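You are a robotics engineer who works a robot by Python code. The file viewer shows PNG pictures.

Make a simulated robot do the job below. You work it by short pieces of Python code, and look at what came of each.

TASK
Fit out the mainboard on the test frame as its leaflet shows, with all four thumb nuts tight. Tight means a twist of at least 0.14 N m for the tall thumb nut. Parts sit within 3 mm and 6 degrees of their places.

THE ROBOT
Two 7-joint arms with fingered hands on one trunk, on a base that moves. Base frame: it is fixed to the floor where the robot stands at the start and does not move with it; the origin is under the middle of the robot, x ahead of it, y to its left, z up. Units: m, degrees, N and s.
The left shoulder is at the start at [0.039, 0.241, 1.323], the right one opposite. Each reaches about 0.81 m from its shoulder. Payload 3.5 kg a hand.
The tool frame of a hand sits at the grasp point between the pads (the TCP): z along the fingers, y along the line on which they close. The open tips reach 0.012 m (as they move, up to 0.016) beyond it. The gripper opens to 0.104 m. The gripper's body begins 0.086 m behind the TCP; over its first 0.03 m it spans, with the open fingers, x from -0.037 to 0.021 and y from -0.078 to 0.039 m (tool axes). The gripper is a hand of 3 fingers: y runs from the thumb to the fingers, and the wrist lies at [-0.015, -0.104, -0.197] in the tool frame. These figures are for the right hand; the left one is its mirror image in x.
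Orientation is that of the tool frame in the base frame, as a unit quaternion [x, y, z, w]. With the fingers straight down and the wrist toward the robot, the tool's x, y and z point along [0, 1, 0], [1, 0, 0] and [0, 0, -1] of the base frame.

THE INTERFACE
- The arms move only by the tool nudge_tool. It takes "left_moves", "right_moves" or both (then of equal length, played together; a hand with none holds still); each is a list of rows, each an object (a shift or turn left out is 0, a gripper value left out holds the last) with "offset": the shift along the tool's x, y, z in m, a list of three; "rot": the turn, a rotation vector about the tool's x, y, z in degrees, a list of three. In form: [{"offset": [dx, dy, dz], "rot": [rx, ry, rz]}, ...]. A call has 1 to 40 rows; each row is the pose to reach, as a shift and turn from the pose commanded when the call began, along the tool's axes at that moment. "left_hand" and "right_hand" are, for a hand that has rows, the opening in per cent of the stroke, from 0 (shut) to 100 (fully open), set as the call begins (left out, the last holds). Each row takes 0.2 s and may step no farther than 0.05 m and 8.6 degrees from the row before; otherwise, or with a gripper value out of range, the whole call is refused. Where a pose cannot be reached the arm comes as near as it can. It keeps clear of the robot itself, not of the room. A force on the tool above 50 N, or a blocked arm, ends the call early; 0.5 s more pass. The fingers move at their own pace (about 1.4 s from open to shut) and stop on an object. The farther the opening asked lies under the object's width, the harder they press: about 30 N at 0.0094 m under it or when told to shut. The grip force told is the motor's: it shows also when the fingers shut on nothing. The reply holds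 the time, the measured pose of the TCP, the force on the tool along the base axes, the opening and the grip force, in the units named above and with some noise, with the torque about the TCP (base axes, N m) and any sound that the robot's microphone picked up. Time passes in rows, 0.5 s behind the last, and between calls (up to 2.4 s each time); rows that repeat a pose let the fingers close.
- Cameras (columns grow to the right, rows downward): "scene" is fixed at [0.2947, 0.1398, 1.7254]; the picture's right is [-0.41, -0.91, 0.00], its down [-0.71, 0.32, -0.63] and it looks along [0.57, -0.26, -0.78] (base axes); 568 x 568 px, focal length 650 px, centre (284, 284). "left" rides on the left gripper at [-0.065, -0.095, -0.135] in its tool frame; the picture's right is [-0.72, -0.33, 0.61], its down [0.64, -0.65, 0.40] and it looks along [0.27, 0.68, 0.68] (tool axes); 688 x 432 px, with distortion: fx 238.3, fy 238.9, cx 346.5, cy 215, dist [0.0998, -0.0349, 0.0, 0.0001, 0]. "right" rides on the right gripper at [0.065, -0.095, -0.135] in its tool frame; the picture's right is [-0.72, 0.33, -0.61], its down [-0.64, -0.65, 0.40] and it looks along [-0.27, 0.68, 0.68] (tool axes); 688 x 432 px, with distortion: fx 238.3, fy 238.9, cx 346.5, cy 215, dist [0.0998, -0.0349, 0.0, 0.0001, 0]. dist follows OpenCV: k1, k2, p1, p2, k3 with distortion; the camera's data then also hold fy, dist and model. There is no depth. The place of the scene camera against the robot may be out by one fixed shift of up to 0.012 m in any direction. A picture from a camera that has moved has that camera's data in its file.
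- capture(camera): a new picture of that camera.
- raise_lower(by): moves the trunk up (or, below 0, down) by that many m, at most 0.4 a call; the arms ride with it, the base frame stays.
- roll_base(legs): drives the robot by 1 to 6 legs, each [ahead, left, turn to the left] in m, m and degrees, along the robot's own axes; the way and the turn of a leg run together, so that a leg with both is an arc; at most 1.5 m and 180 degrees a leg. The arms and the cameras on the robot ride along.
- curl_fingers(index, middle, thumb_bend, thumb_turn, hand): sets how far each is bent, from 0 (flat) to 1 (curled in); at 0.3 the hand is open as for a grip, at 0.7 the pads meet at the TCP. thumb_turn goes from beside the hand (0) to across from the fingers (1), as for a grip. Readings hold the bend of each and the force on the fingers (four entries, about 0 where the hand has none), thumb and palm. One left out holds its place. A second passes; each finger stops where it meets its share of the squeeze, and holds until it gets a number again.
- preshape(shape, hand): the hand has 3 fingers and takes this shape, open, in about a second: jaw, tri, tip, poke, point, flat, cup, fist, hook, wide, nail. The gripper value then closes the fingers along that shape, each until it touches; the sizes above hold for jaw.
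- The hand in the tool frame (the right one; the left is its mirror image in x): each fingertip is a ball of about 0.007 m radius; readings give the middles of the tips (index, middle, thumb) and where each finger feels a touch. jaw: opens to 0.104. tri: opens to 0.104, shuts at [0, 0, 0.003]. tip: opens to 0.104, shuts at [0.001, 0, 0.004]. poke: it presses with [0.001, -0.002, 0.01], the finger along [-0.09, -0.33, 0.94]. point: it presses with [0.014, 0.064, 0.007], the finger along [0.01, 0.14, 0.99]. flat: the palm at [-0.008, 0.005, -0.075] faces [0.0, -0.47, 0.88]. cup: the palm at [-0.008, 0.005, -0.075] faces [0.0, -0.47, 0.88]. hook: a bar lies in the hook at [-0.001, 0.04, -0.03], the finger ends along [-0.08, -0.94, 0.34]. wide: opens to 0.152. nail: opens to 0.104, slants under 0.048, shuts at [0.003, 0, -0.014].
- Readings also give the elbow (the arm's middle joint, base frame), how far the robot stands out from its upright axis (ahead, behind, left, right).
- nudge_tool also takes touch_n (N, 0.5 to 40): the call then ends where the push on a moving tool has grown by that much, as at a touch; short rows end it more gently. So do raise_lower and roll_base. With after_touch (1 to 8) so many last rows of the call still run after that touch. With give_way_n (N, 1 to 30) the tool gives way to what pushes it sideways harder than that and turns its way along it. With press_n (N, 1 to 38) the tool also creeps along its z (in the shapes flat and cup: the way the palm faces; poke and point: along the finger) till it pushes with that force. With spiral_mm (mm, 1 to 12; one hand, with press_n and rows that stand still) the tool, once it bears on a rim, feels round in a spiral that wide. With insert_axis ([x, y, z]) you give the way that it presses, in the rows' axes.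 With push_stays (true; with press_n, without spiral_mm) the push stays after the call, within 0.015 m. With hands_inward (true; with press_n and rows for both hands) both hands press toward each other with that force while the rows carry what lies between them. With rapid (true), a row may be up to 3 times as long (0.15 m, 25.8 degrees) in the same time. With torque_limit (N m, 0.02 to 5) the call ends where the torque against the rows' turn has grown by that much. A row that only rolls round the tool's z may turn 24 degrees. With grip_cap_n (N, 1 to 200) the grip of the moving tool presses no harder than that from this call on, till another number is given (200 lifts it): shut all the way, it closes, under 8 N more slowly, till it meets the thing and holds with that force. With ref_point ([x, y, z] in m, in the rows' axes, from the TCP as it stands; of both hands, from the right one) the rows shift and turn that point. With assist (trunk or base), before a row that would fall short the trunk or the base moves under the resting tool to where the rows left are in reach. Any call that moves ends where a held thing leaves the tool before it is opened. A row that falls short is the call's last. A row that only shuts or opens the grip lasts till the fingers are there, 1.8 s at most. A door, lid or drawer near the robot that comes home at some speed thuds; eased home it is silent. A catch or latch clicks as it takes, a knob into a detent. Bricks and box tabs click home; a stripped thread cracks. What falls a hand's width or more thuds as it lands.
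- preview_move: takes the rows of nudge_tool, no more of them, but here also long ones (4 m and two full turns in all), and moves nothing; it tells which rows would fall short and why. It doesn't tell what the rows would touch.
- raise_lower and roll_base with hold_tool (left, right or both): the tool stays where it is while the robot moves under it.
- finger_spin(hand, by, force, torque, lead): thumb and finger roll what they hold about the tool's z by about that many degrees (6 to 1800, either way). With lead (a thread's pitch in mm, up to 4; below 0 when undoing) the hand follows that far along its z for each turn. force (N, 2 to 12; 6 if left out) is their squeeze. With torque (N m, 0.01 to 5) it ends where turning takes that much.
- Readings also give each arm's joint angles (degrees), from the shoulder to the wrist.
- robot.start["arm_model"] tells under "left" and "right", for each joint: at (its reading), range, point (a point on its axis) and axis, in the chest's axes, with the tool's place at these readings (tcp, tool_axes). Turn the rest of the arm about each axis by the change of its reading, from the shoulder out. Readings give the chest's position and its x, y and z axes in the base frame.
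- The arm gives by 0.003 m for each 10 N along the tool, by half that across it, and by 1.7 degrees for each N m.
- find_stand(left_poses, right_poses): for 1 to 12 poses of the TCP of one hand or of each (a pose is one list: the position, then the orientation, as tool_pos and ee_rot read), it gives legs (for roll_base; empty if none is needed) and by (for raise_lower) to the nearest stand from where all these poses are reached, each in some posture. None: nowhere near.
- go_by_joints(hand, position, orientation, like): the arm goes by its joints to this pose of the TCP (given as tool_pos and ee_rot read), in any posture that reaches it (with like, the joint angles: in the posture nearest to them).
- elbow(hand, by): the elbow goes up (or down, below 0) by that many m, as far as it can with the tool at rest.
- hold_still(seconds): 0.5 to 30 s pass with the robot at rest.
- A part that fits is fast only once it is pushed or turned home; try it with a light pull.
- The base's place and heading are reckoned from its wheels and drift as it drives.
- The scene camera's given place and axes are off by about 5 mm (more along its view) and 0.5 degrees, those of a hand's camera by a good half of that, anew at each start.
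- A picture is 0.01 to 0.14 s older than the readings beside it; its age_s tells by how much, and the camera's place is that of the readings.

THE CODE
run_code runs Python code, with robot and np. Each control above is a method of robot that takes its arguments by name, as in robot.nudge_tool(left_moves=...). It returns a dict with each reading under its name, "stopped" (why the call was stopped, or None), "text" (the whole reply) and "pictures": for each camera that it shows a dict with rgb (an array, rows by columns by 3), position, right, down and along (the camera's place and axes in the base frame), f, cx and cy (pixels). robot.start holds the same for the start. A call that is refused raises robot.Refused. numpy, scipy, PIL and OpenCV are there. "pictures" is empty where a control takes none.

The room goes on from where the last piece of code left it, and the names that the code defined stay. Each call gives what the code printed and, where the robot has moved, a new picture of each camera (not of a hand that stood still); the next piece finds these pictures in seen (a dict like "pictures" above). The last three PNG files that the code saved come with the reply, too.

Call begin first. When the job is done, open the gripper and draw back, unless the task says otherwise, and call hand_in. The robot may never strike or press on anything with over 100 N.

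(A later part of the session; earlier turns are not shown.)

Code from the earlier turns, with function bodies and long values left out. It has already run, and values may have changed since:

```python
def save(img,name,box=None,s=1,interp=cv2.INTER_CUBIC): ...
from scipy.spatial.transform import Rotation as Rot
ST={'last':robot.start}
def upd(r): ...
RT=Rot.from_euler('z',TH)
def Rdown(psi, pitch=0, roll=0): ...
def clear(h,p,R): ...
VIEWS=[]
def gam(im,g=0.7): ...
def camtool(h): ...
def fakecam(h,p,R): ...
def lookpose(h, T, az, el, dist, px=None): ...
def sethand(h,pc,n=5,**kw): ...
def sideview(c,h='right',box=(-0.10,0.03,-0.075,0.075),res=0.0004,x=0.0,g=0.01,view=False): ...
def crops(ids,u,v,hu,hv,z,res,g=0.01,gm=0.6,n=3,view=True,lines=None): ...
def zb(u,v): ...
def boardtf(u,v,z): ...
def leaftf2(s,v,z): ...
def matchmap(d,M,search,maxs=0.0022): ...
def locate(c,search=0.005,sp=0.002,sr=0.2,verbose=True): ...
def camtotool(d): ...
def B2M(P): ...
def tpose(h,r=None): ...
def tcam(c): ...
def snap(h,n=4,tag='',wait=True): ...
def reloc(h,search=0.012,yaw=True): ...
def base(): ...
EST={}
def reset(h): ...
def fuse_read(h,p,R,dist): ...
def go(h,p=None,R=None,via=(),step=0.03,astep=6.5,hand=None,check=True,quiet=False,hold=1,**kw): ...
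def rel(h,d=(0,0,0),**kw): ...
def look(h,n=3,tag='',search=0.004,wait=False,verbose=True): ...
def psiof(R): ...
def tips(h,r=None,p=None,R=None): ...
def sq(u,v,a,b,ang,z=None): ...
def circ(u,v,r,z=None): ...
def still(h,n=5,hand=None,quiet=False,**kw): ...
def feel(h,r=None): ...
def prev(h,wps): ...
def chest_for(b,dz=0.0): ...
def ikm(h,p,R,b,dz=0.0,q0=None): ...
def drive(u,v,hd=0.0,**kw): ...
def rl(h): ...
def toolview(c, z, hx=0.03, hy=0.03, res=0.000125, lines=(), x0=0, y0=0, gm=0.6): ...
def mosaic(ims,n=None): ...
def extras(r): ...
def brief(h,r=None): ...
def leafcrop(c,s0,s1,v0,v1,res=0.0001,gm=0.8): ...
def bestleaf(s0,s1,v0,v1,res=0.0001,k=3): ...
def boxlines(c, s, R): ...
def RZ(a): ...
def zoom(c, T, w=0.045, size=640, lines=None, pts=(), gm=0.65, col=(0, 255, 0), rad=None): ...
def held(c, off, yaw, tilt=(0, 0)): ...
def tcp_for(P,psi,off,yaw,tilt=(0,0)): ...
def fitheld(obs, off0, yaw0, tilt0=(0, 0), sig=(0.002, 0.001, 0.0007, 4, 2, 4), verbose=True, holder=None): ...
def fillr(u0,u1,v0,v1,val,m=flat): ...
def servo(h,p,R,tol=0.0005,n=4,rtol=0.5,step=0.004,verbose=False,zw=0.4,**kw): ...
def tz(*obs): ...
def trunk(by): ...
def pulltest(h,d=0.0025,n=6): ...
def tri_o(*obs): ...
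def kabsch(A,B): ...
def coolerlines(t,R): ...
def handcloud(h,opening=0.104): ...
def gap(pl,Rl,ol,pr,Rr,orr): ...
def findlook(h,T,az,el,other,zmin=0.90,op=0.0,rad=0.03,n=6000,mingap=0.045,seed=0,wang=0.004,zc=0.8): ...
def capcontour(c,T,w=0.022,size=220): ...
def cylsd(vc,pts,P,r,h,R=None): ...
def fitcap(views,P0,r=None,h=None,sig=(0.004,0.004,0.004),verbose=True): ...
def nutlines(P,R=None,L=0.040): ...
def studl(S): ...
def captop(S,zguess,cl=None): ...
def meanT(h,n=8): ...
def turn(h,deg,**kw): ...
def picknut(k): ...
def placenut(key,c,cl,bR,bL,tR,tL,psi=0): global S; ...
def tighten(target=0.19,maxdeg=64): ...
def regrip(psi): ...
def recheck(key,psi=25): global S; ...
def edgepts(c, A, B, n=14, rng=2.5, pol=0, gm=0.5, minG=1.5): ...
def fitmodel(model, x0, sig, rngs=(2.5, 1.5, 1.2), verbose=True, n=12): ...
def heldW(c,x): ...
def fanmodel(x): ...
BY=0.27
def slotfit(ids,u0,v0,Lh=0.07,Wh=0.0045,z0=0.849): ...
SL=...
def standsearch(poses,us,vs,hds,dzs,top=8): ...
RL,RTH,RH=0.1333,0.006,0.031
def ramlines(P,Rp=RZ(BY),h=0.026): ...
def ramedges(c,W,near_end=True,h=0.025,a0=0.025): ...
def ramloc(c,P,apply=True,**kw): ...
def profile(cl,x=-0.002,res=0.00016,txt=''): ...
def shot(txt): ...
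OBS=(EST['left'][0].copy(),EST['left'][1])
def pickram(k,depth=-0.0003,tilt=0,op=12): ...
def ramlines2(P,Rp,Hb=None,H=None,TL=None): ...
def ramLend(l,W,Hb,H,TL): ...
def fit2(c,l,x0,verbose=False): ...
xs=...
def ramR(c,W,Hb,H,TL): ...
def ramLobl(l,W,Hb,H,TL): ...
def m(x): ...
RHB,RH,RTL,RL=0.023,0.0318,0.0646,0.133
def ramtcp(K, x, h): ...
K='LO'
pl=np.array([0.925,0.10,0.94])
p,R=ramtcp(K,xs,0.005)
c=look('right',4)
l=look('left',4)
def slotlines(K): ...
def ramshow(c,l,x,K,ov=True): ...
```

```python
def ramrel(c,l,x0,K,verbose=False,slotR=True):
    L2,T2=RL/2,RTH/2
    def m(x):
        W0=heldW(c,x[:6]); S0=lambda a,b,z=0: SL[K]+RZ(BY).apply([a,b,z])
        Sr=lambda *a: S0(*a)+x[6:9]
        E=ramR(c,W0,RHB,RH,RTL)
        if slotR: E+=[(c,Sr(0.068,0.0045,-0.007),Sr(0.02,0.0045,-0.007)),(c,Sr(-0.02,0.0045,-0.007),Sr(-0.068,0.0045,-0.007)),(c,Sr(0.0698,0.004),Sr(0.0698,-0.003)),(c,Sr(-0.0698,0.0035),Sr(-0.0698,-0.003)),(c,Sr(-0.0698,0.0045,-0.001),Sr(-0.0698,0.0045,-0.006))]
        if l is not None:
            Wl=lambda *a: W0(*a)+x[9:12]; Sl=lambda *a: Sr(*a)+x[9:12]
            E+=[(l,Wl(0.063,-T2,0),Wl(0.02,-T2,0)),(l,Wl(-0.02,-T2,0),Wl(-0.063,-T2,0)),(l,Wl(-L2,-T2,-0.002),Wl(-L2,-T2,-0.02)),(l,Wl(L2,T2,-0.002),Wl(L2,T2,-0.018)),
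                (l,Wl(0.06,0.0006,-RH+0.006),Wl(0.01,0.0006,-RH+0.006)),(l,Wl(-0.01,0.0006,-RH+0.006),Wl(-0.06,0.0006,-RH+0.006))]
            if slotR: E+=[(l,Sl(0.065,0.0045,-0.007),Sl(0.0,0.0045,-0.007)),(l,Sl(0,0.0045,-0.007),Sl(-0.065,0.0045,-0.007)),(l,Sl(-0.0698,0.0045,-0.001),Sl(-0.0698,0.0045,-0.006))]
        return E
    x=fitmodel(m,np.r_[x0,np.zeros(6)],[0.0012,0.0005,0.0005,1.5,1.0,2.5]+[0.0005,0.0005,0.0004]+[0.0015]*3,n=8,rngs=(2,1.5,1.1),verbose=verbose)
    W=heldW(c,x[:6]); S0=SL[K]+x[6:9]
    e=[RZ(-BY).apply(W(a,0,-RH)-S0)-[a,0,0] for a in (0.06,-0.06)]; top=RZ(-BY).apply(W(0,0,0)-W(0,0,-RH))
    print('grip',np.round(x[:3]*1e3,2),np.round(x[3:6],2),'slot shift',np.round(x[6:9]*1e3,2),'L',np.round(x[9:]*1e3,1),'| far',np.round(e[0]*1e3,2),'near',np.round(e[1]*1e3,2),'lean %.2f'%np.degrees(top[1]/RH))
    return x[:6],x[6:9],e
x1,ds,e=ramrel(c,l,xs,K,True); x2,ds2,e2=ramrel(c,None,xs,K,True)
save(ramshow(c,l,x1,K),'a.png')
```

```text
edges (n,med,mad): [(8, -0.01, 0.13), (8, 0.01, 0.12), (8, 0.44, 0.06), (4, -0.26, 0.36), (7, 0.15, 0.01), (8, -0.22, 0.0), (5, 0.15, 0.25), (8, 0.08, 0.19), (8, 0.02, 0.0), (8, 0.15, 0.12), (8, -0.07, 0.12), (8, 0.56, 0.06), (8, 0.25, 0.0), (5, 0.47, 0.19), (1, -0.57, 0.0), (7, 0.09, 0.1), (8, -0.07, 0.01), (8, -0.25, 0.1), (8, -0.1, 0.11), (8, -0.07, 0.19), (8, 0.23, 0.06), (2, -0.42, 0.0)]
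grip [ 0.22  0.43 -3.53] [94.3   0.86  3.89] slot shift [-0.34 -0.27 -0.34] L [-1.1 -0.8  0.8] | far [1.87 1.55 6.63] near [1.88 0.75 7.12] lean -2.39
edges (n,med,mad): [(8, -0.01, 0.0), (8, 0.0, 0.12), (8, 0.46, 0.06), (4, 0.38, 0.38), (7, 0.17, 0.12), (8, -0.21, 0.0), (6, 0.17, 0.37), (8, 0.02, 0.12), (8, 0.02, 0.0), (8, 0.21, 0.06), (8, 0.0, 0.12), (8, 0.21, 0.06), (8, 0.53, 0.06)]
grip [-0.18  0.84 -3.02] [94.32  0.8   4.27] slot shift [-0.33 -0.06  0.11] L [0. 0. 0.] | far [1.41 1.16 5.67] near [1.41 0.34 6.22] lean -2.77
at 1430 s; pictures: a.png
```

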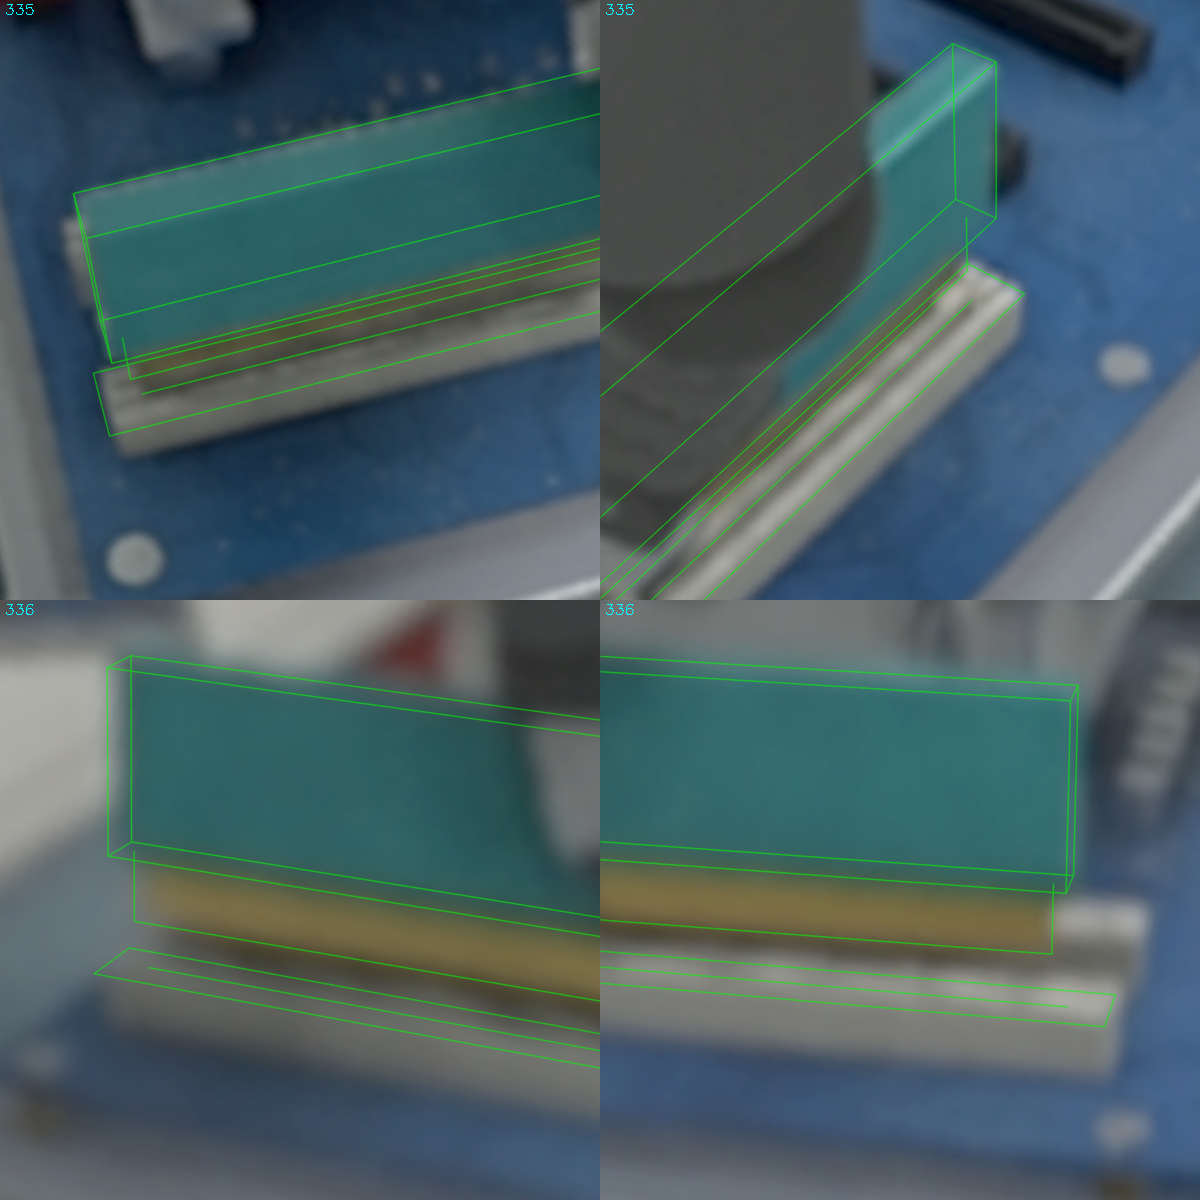

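```python
def ramstep(K,x,ds,h,gain=0.8,touch=4):
    p,R=ramtcp(K,x,h); p=p+ds; p0,R0,_=EST['right']
    r=go('right',p0+(p-p0)*[gain,gain,1],Rot.from_rotvec(gain*(R*R0.inv()).as_rotvec())*R0,step=0.0015,astep=1,touch_n=touch,hold=0)
    c=look('right',4,verbose=False); l=look('left',3,verbose=False); return r,c,l
xa=(x1+x2)/2; r,c,l=ramstep(K,xa,(ds+ds2)/2,0.002)
x1,ds,e=ramrel(c,l,xa,K); x2,ds2,e2=ramrel(c,None,xa,K)
save(ramshow(c,l,x1,K),'a.png'); save(ramshow(c,l,x1,K,False),'b.png')
```

```text
r p=[ 919.2 -180.   880.8] psi=-94.0 z=[-0.018 -0.056] F=[-0.3  0.4  0.3] T=[0.01 0.01 0.  ] op=0.8 gf=18.3 elb=[ 0.69 -0.21  1.15] q=[56, 16, -71, 55, 28, -103, 131] {'right_touch': [[0.0013, 0.0024, 0.0044], None, [0.0016, -0.0029, 0.0029]]}
grip [ 0.8  -0.01 -4.05] [93.95  0.43  3.75] slot shift [-0.46 -0.21 -0.2 ] L [-1.4 -1.2  0.3] | far [0.71 0.5  2.76] near [0.72 1.28 3.53] lean -0.32
grip [-0.42  0.62 -3.36] [94.24  0.83  4.08] slot shift [-0.49  0.04  0.29] L [0. 0. 0.] | far [-0.3   0.16  2.08] near [-0.3   0.33  1.96] lean -0.62
at 1432 s; pictures: scene, right, a.png, b.png
```

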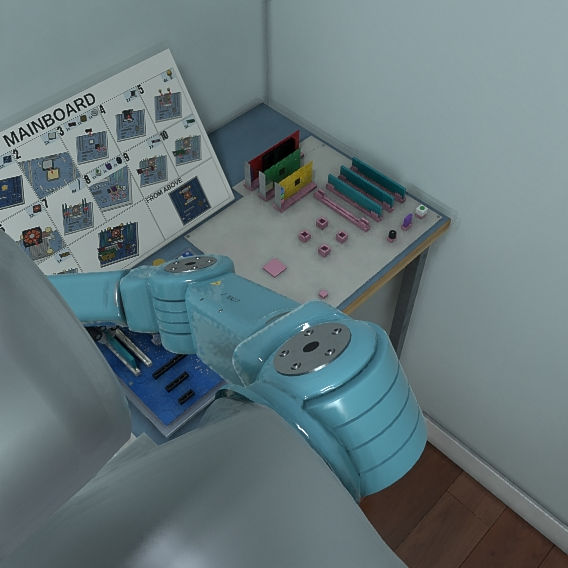

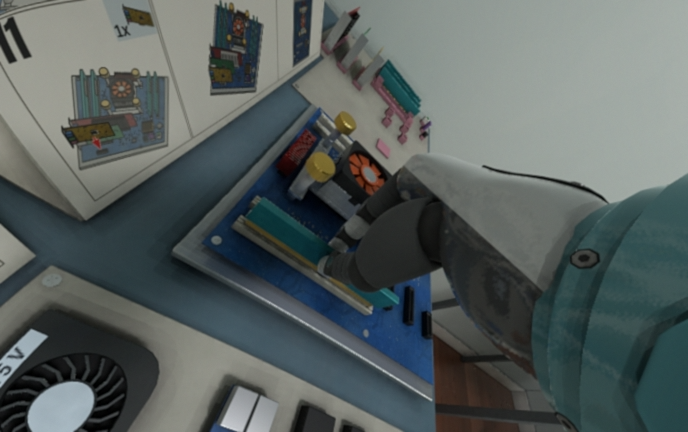

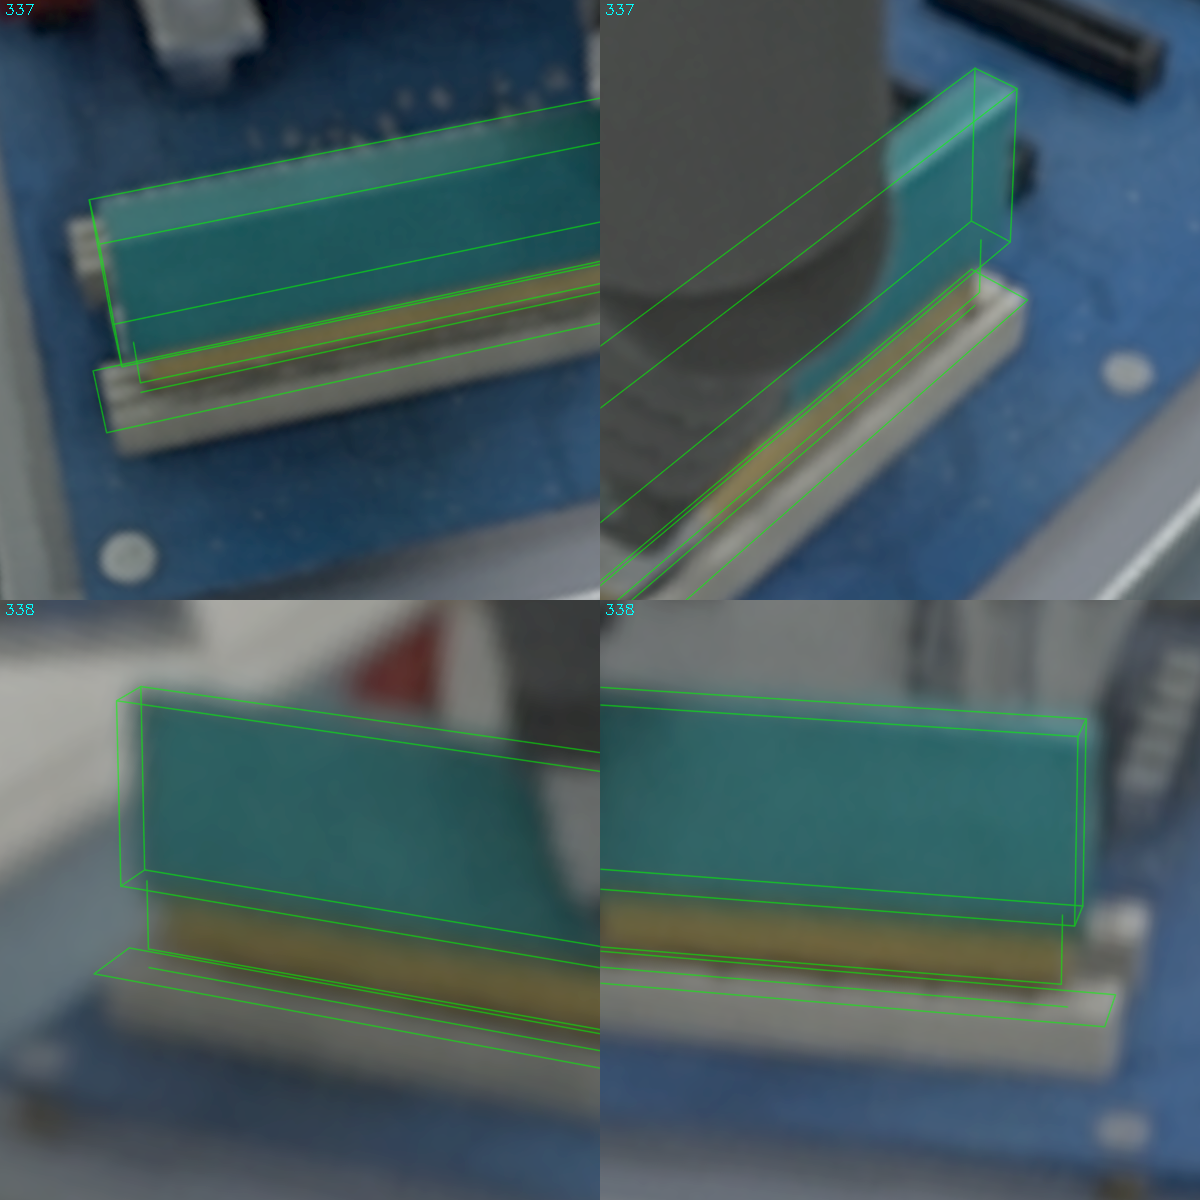

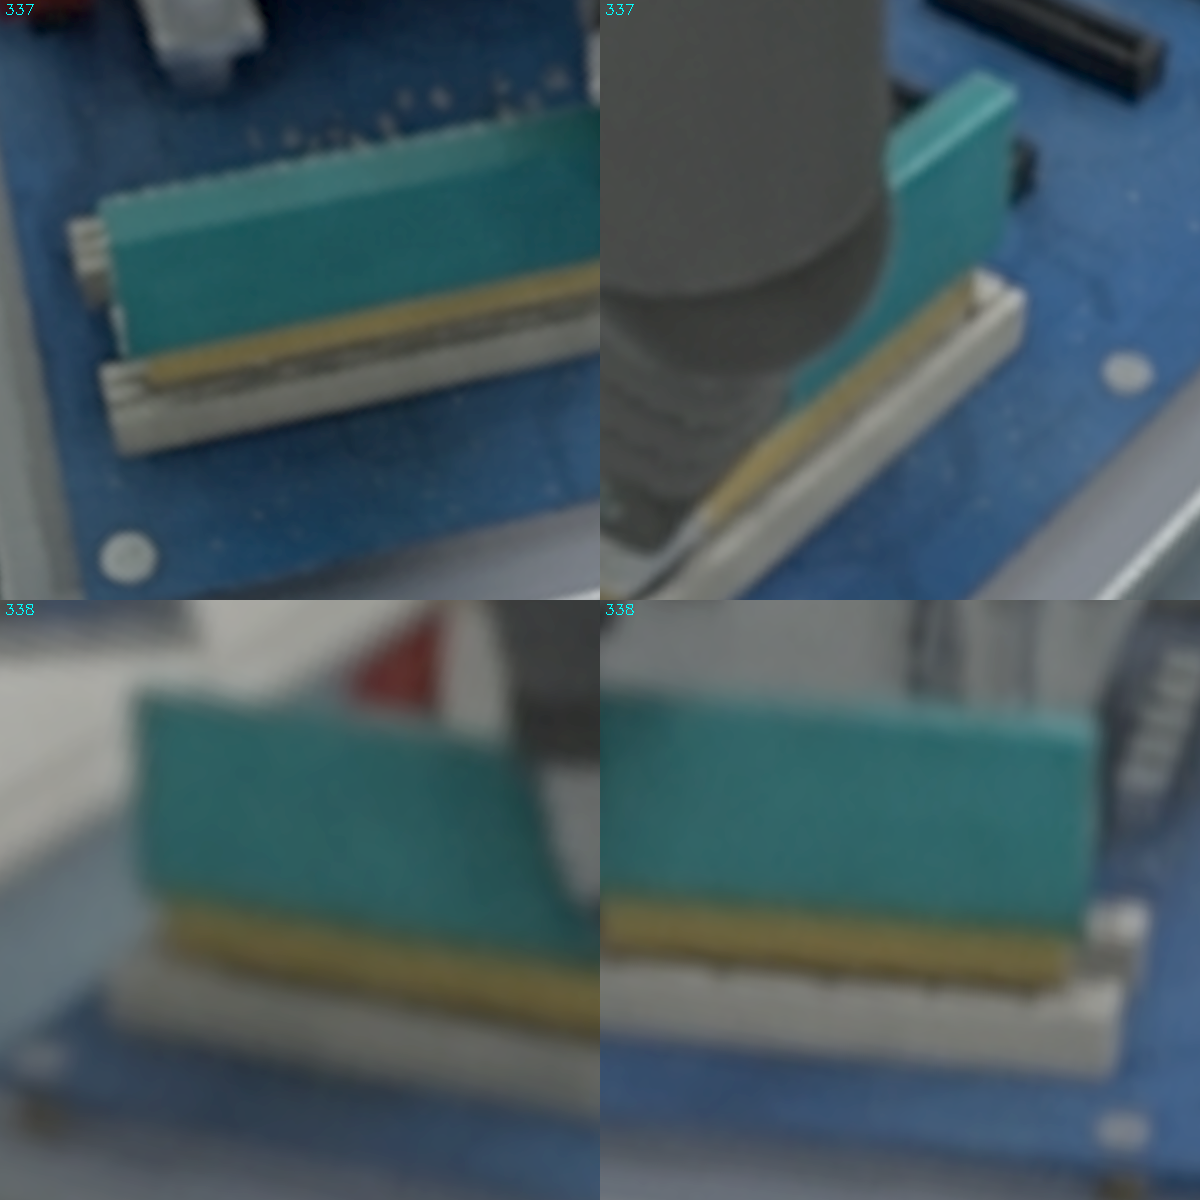

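```python
xa=x2.copy(); z0=EST['right'][0][2]
r=rel('right',(0.0002,-0.0002,-0.009),step=0.0006,touch_n=4.5,hold=0); c=look('right',4,verbose=False); l=look('left',3,verbose=False)
print('sank',(z0-EST['right'][0][2])*1e3); x2,ds2,e2=ramrel(c,None,xa,K)
save(ramshow(c,l,x2,K,False),'b.png')
```

```text
r p=[ 918.8 -180.2  880.4] psi=-94.0 z=[-0.018 -0.056] F=[-0.1  0.4  1.2] T=[ 0.01 -0.04  0.01] op=0.8 gf=18.0 elb=[ 0.69 -0.2   1.16] q=[56, 16, -71, 54, 28, -103, 131] STOP stopped in row 10 (right hand): touch {'right_touch': [[0.0013, 0.0043, 0.0047], None, [0.0004, -0.0028, 0.0035]]}
sank 2.0723431484817034
grip [-0.38  0.83 -3.58] [94.49  0.55  6.87] slot shift [-0.4   0.09  0.23] L [0. 0. 0.] | far [-0.05  1.65  0.31] near [-0.05  1.41  0.28] lean -3.42
at 1434 s; pictures: scene, b.png
```

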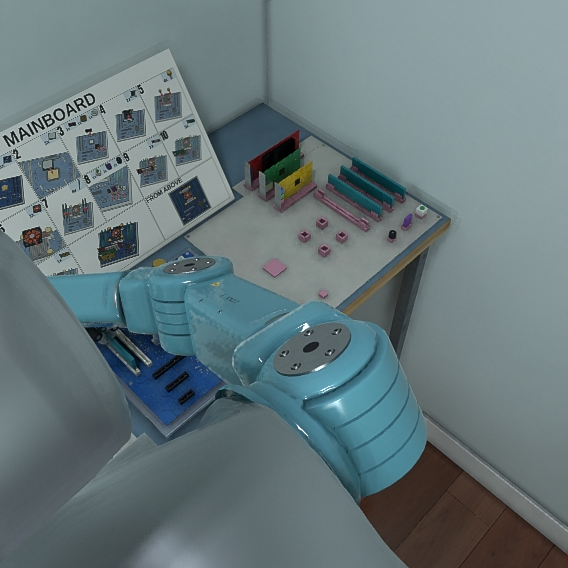

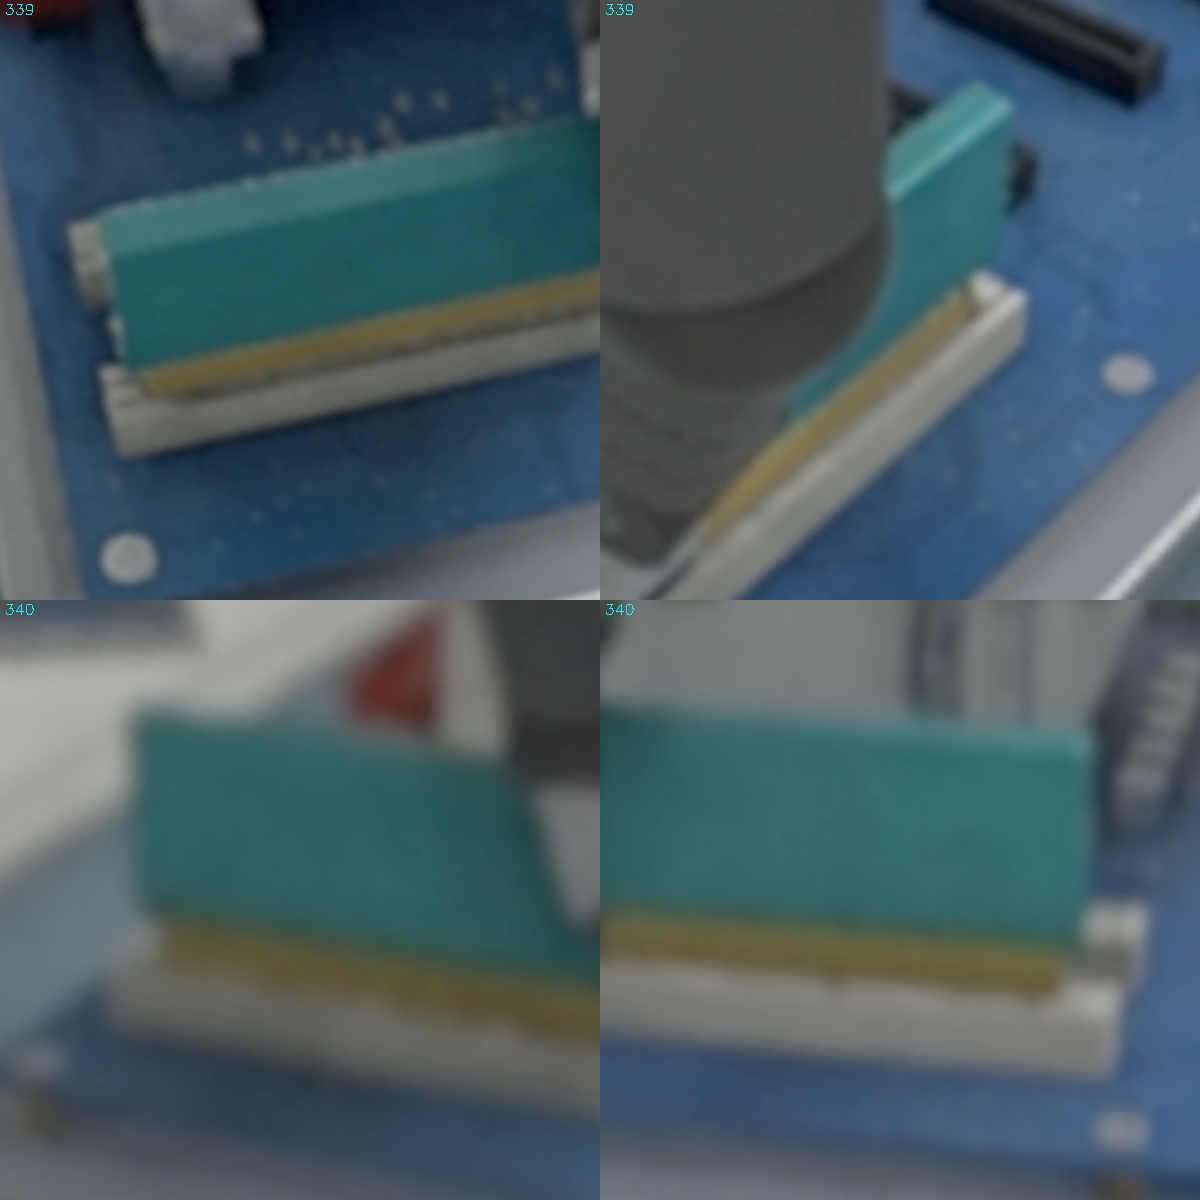

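```python
z0=EST['right'][0][2]
r=rel('right',(0,0,-0.006),step=0.0005,touch_n=8,hold=0); c=look('right',4,verbose=False); l=look('left',3,verbose=False)
print('sank',(z0-EST['right'][0][2])*1e3); x2,ds2,e2=ramrel(c,None,xa,K)
save(ramshow(c,l,x2,K,False),'b.png')
```

```text
r p=[ 920.7 -180.7  879.6] psi=-94.0 z=[-0.018 -0.056] F=[-1.4  0.1  1.8] T=[ 0.03 -0.    0.  ] op=0.0 gf=18.1 elb=[ 0.69 -0.2   1.15] q=[56, 15, -71, 53, 27, -103, 131] STOP stopped in row 13 (right hand): touch {'right_touch': [[0.0005, 0.0036, 0.0047], None, [0.0014, -0.0021, 0.0036]]}
sank 0.6087696826154732
grip [-0.59  0.74 -3.67] [94.51  0.48  6.13] slot shift [-0.35 -0.    0.15] L [0. 0. 0.] | far [-0.06  1.51 -0.3 ] near [-0.06  1.14 -0.04] lean -2.68
at 1437 s; pictures: scene, b.png
```

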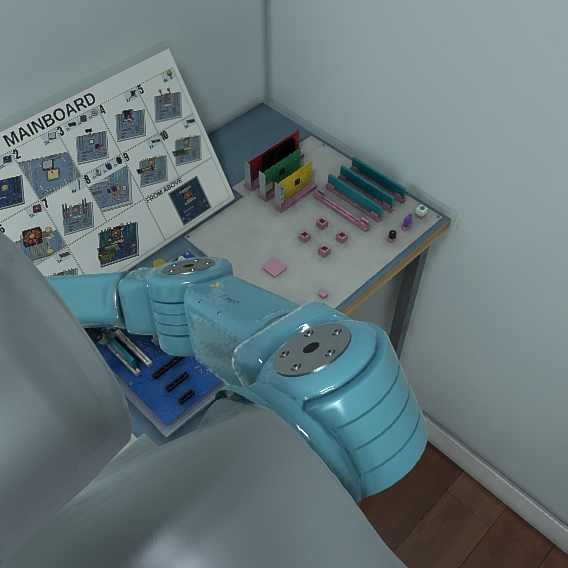

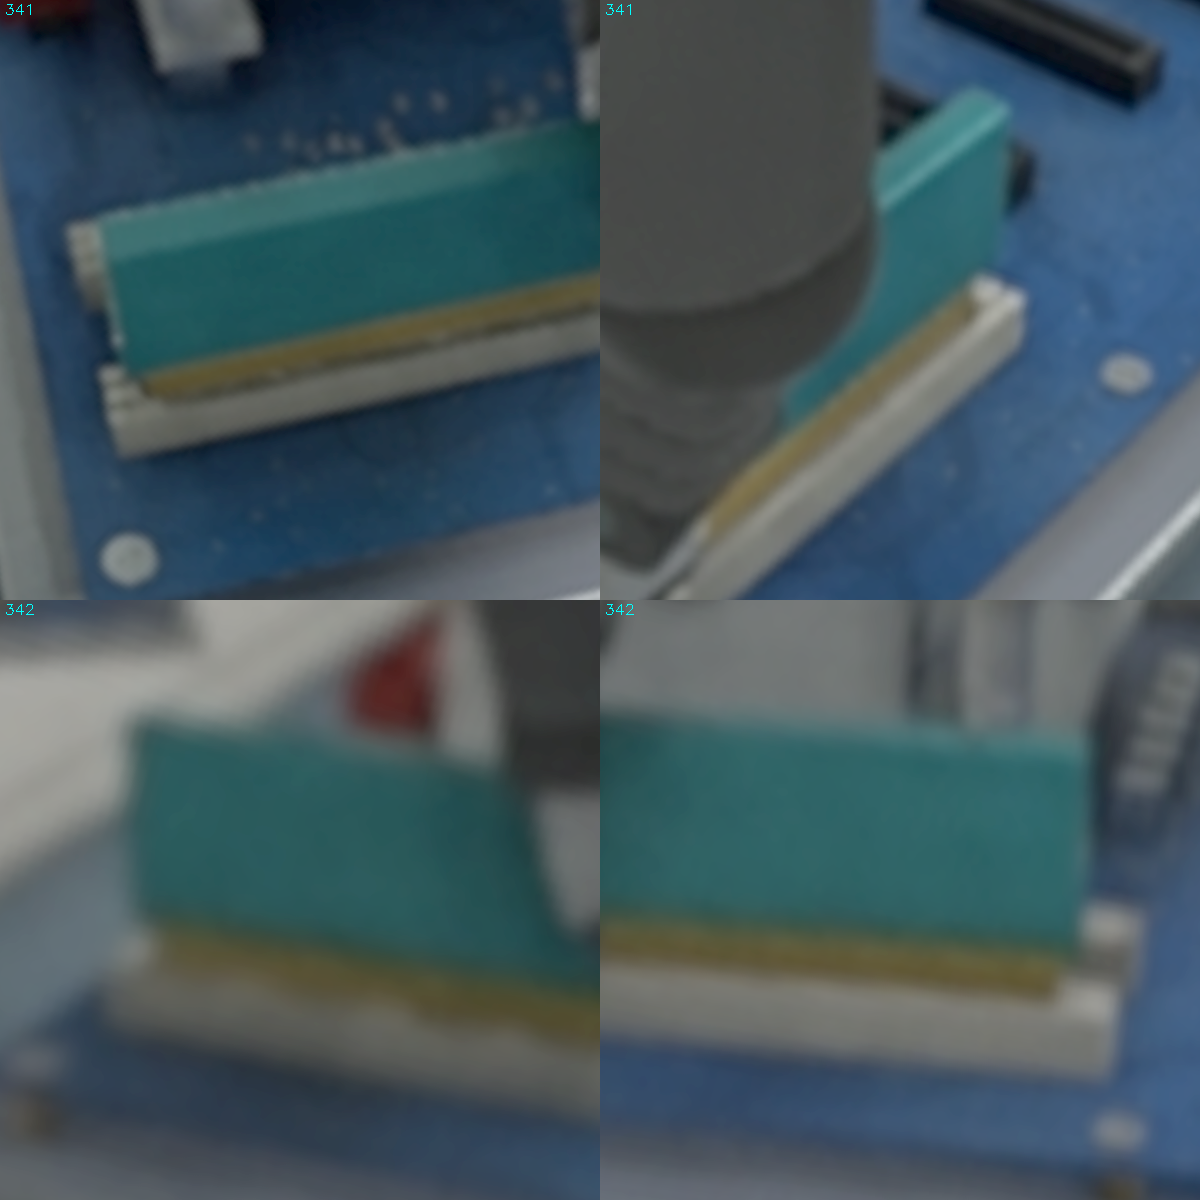

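```python
z0=EST['right'][0][2]
r=rel('right',(0,0,-0.009),step=0.0005,touch_n=15,hold=0); c=look('right',4,verbose=False); l=look('left',3,verbose=False)
print('sank',(z0-EST['right'][0][2])*1e3, EST['right'][0])
save(ramshow(c,l,x2,K,False),'b.png')
```

```text
(off aim by [0.2 0.5 6.7] mm 0.2 deg)
r p=[ 919.9 -180.8  875.8] psi=-94.0 z=[-0.015 -0.06 ] F=[-4.   0.9 15.9] T=[ 0.02  0.   -0.01] op=0.0 gf=18.0 elb=[ 0.69 -0.2   1.15] q=[56, 15, -71, 52, 27, -102, 130] {'right_touch': [[0.0006, 0.0042, 0.0044], None, [0.0005, -0.0021, 0.0038]]}
sank 2.1999252827368254 [ 0.92   -0.1815  0.8758]
at 1441 s; pictures: scene, b.png
```

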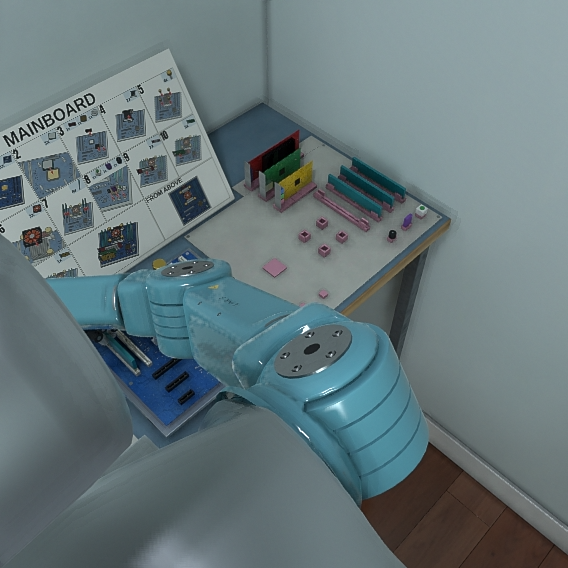

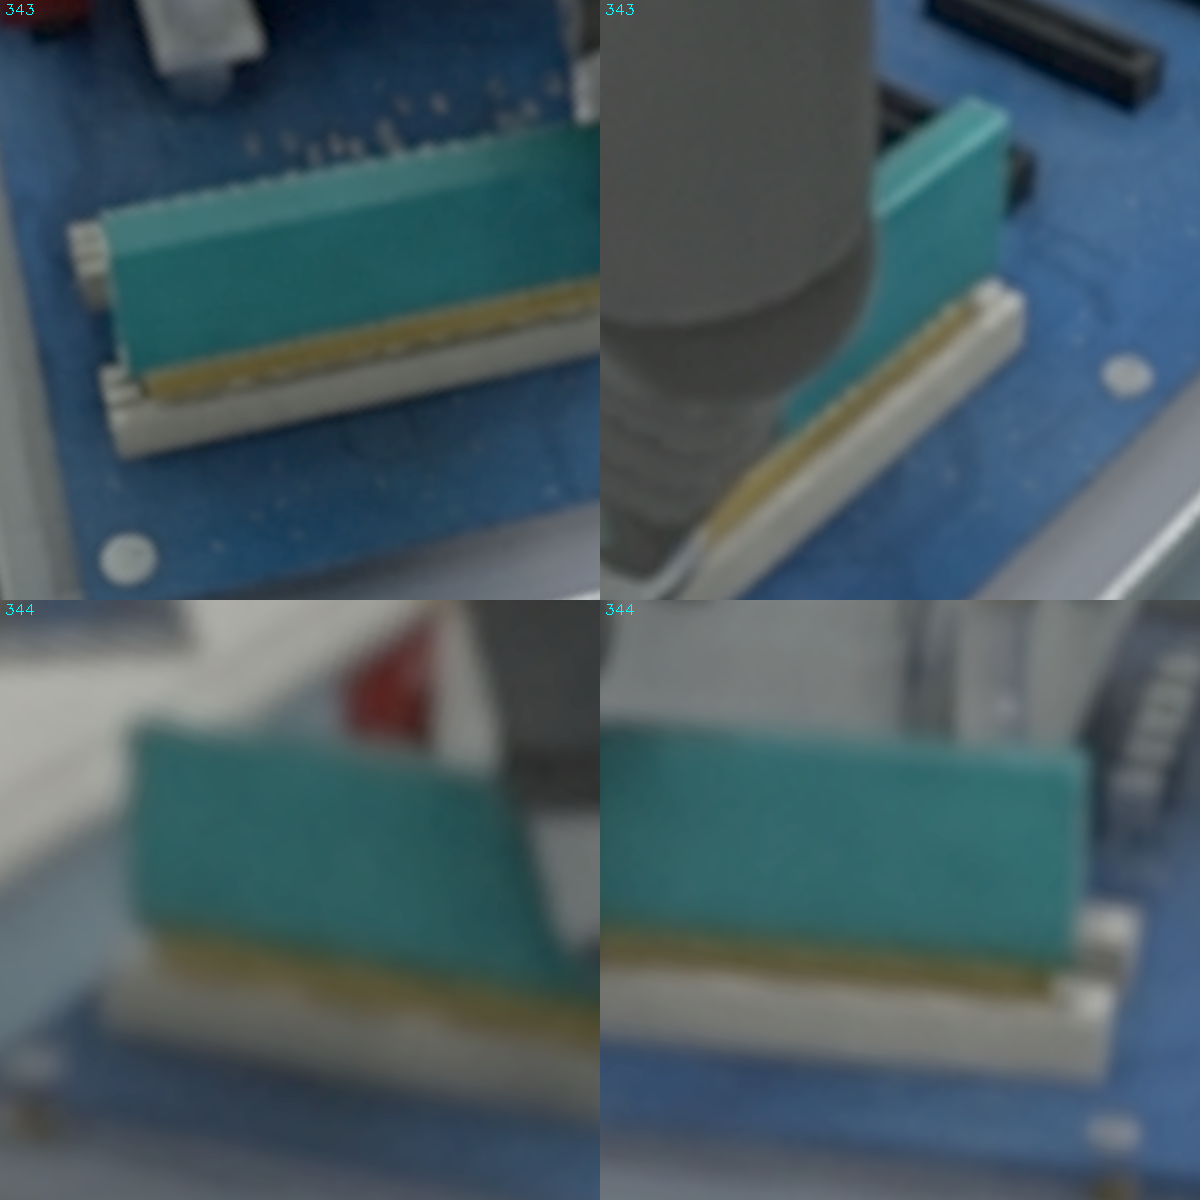

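```python
def mF(h='right',s=1.0):
    r=upd(robot.hold_still(seconds=s)); F=RT.inv().apply(r[h+'_mean force']); 
    if r.get('heard'): print('HEARD',r['heard'])
    return F
print(mF())
r=rel('right',(-0.001,0,0),step=0.0005,hold=1); print(mF())
c=look('right',4,verbose=False); l=look('left',3,verbose=False); print(EST['right'][0])
save(ramshow(c,l,x2,K,False),'b.png')
```

```text
[-4.0689  1.0176 16.28  ]
r p=[ 919.8 -180.4  875.8] psi=-94.0 z=[-0.015 -0.06 ] F=[-2.   0.7 15.7] T=[-0.01 -0.01 -0.02] op=0.0 gf=18.0 elb=[ 0.69 -0.2   1.15] q=[56, 15, -71, 53, 27, -102, 131] {'right_touch': [[0.002, 0.004, 0.0045], None, [0.0004, -0.0027, 0.0027]]}
[-2.7086  0.6023 15.    ]
[ 0.9198 -0.1811  0.8759]
at 1444 s; pictures: scene, b.png
```

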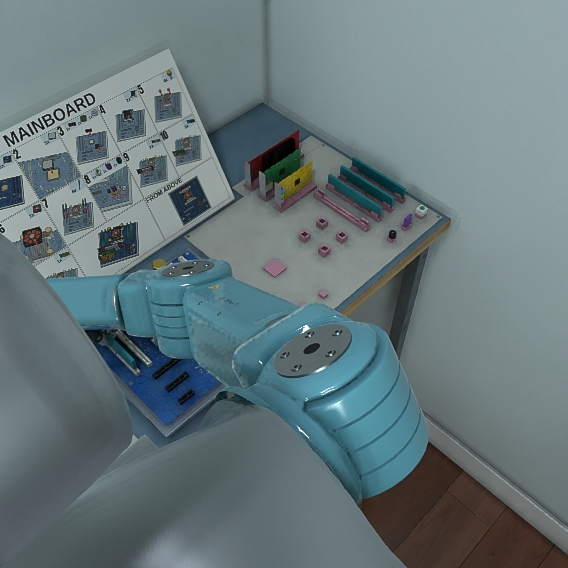

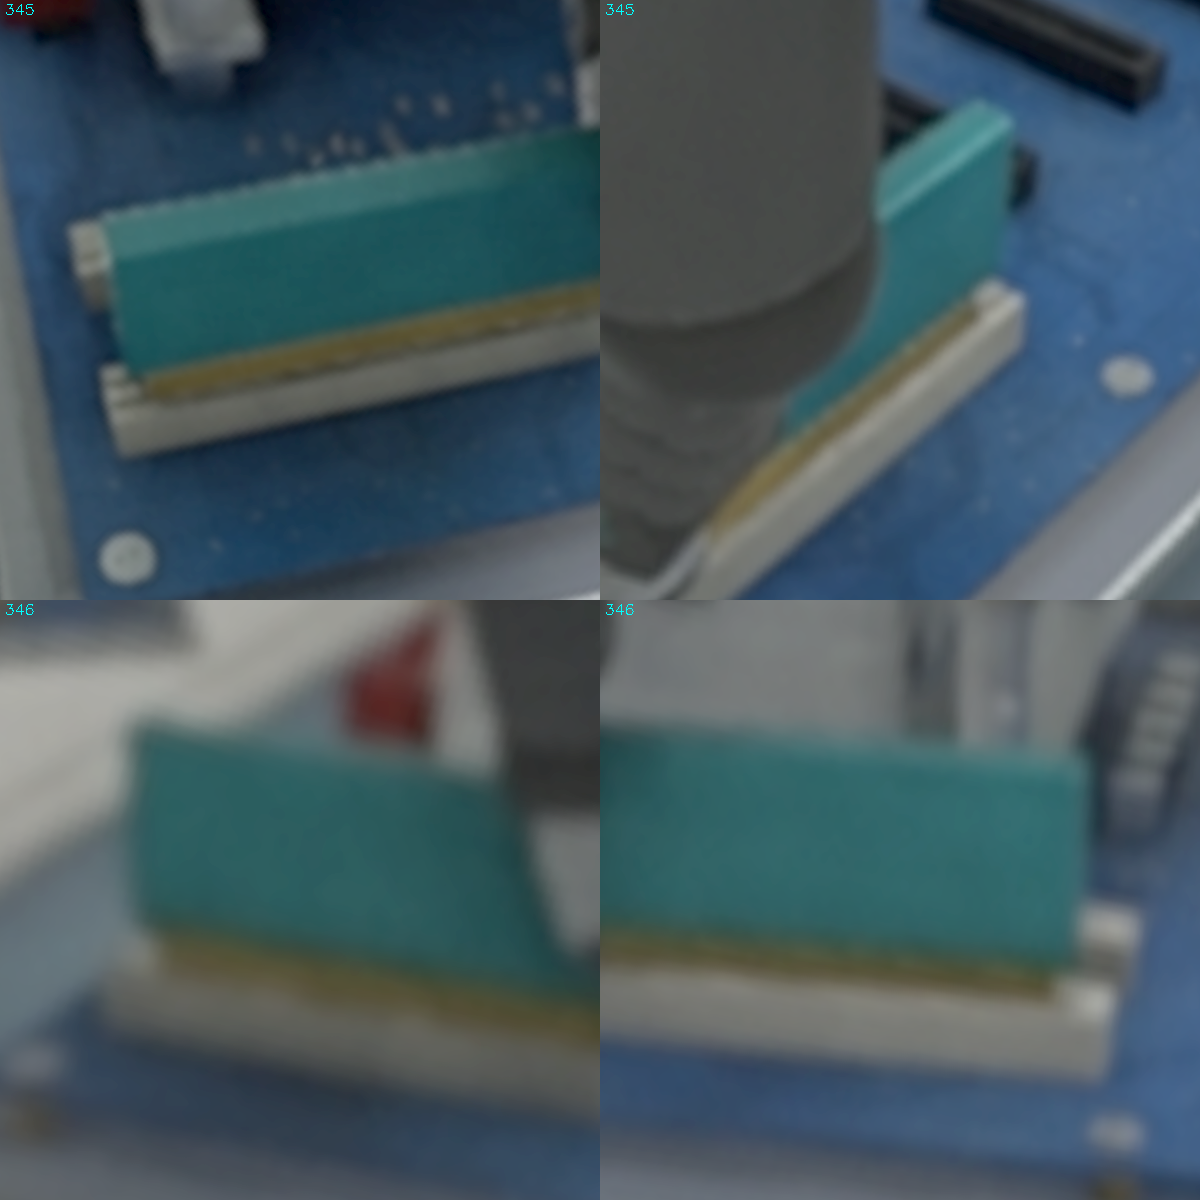

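```python
r=rel('right',(-0.002,0,-0.004),step=0.0005,hold=1); print(mF())
c=look('right',4,verbose=False); l=look('left',3,verbose=False); print(EST['right'][0])
save(ramshow(c,l,x2,K,False),'b.png')
```

```text
r p=[ 919.4 -180.9  875.2] psi=-94.0 z=[-0.011 -0.061] F=[ 1.9 -0.1 18.8] T=[-0.02 -0.02 -0.02] op=1.0 gf=17.9 elb=[ 0.69 -0.2   1.15] q=[56, 15, -71, 53, 27, -102, 131] {'right_touch': [[0.0003, 0.0051, 0.0035], None, [-0.0002, -0.0011, 0.0029]]}
[ 1.5158 -0.1954 18.31  ]
[ 0.9198 -0.1821  0.8742]
at 1447 s; pictures: scene, b.png
```

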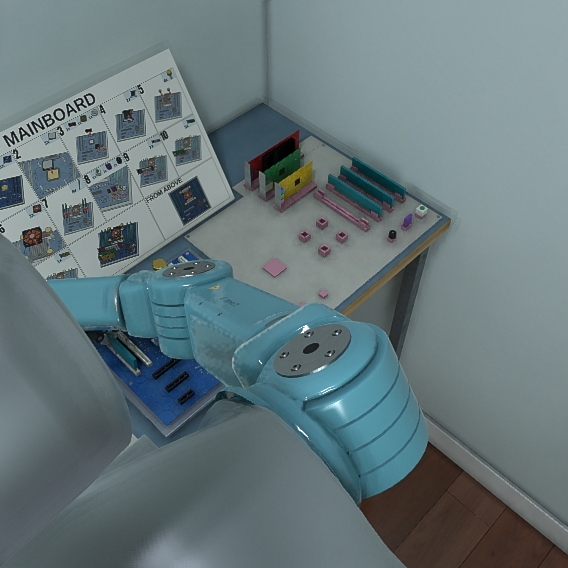

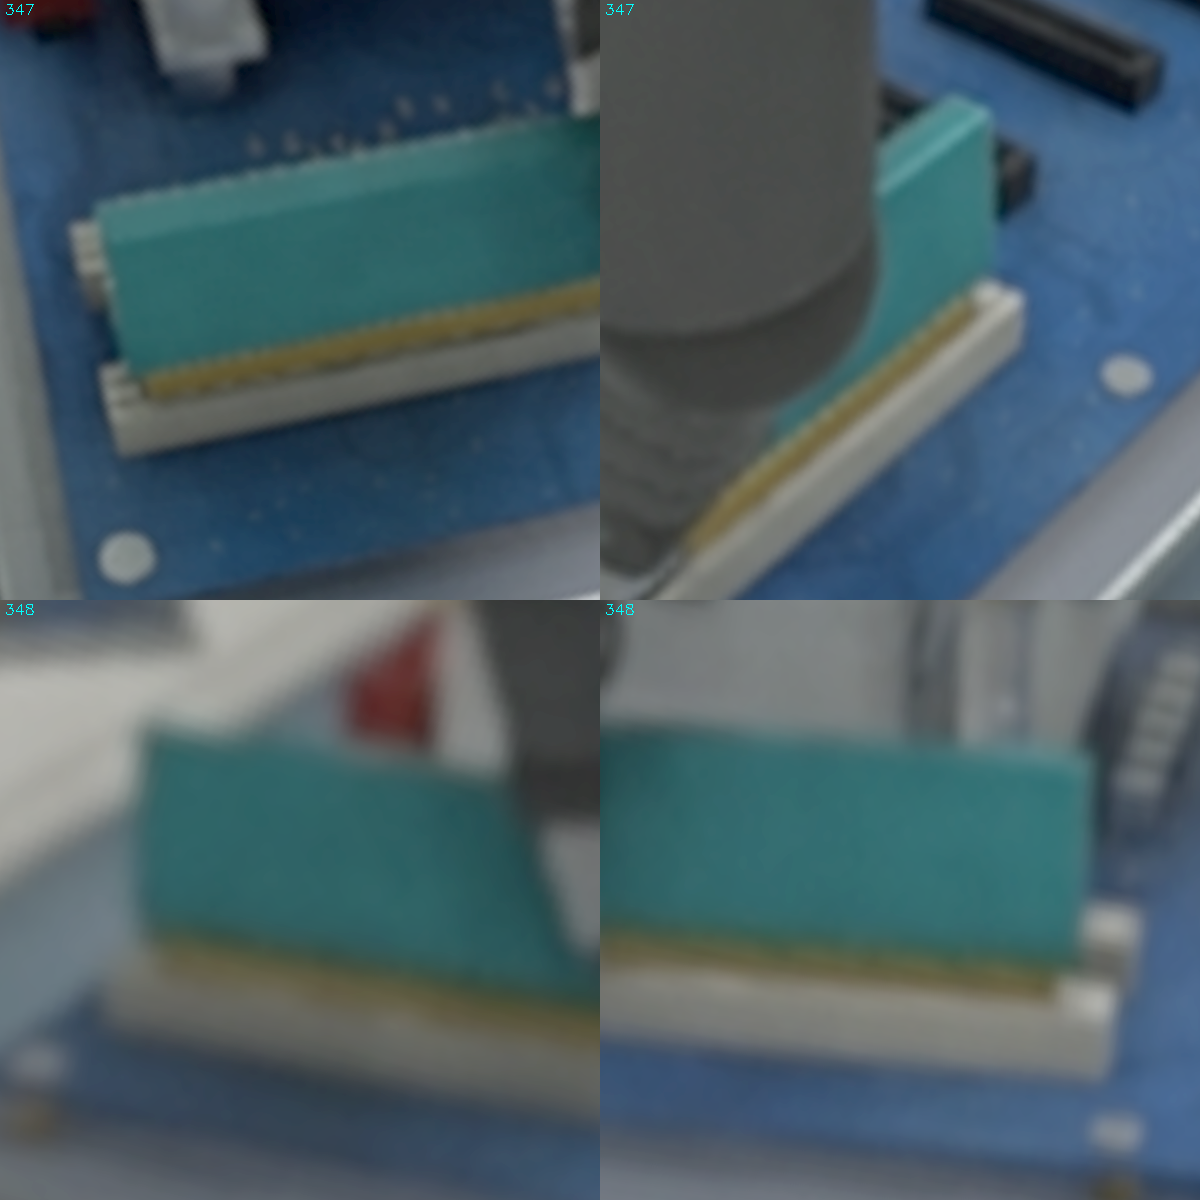

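```python
def ramtop(c,l,K,x0=None,verbose=False):
    # stick with its tongue in the groove: x=[du,dz,pitch,lean,yaw,dv]
    L2,T2=RL/2,RTH/2
    def Wf(x):
        R=RZ(BY+x[4])*Rot.from_rotvec(np.radians([-x[3],-x[2],0])); return lambda *m: SL[K]+[x[0],x[5],x[1]]+x[6:9]+R.apply(np.array(m)+[0,0,RH])
    def m(x):
        W0=Wf(x); Sr=lambda a,b,z=0: SL[K]+RZ(BY).apply([a,b,z])+x[6:9]
        E=ramR(c,W0,RHB,RH,RTL)[:6]+[(c,W0(0.06,T2,-RHB),W0(0.02,T2,-RHB)),(c,W0(-0.04,T2,-RHB),W0(-0.06,T2,-RHB))]
        E+=[(c,Sr(0.068,0.0045,-0.007),Sr(0.02,0.0045,-0.007)),(c,Sr(-0.02,0.0045,-0.007),Sr(-0.068,0.0045,-0.007)),(c,Sr(0.0698,0.004),Sr(0.0698,-0.003)),(c,Sr(-0.0698,0.0045,-0.001),Sr(-0.0698,0.0045,-0.006))]
        if l is not None:
            Wl=lambda *a: W0(*a)+x[9:12]; Sl=lambda *a: Sr(*a)+x[9:12]
            E+=[(l,Wl(0.063,-T2,0),Wl(0.02,-T2,0)),(l,Wl(-0.02,-T2,0),Wl(-0.063,-T2,0)),(l,Wl(0.06,0.0006,-RH+0.006),Wl(0.01,0.0006,-RH+0.006)),(l,Wl(-0.01,0.0006,-RH+0.006),Wl(-0.06,0.0006,-RH+0.006))]
            E+=[(l,Sl(0.065,0.0045,-0.007),Sl(0.0,0.0045,-0.007)),(l,Sl(0,0.0045,-0.007),Sl(-0.065,0.0045,-0.007)),(l,Sl(-0.0698,0.0045,-0.001),Sl(-0.0698,0.0045,-0.006))]
        return E
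    x0=np.r_[0,-0.002,0,0,0,0] if x0 is None else x0[:6]
    x=fitmodel(m,np.r_[x0,np.zeros(6)],[0.0007,0.002,1,5,0.15,0.0003]+[0.0005,0.0005,0.0004]+[0.0015]*3,n=8,rngs=(2.5,1.5,1.1),verbose=verbose)
    print('du %.2f dz %.2f pitch %.2f lean(+v) %.2f yaw %.2f dv %.2f'%tuple(x[:6]*[1e3,1e3,1,1,1,1e3]),np.round(x[6:]*1e3,1)); ST['W']=Wf(x); return x
for i in (341,343,347): y=ramtop(VIEWS[i],VIEWS[i+1],K)
r=rel('right',(0.0005,0,0.007),step=0.001,hold=1); print(mF())
c=look('right',4,verbose=False); l=look('left',3,verbose=False); print(EST['right'][0]); y=ramtop(c,l,K)
save(ramshow(c,l,x2,K,False),'b.png')
```

```text
du -0.14 dz 0.49 pitch -0.26 lean(+v) 1.51 yaw 0.02 dv -0.43 [-0.3 -0.4 -0.6 -1.1 -0.8  0.4]
du 0.17 dz -0.34 pitch 0.41 lean(+v) 1.08 yaw 0.06 dv -0.48 [-0.4 -0.4 -0.6 -0.3 -0.5  0.2]
du 0.64 dz -1.20 pitch -0.15 lean(+v) -4.38 yaw -0.09 dv 0.14 [-0.4 -0.4 -0.4 -0.8 -1.3 -0.2]
  (off aim by [-1.3  0.7 -6. ] mm 0.5 deg)
r p=[ 919.  -181.4  875.2] psi=-94.0 z=[-0.014 -0.056] F=[3.6 0.2 5.3] T=[-0.   -0.03 -0.01] op=1.1 gf=18.3 elb=[ 0.69 -0.2   1.15] q=[56, 15, -71, 54, 27, -102, 131] {'right_touch': [[0.0015, 0.0049, 0.0043], None, [0.001, -0.0008, 0.003]]}
[3.355  0.6622 5.41  ]
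[ 0.9195 -0.1823  0.875 ]
du 0.89 dz -1.00 pitch -0.10 lean(+v) -3.87 yaw -0.07 dv 0.21 [-0.4 -0.3 -0.3 -1.3 -1.7 -0.1]
at 1450 s; pictures: scene, b.png
```

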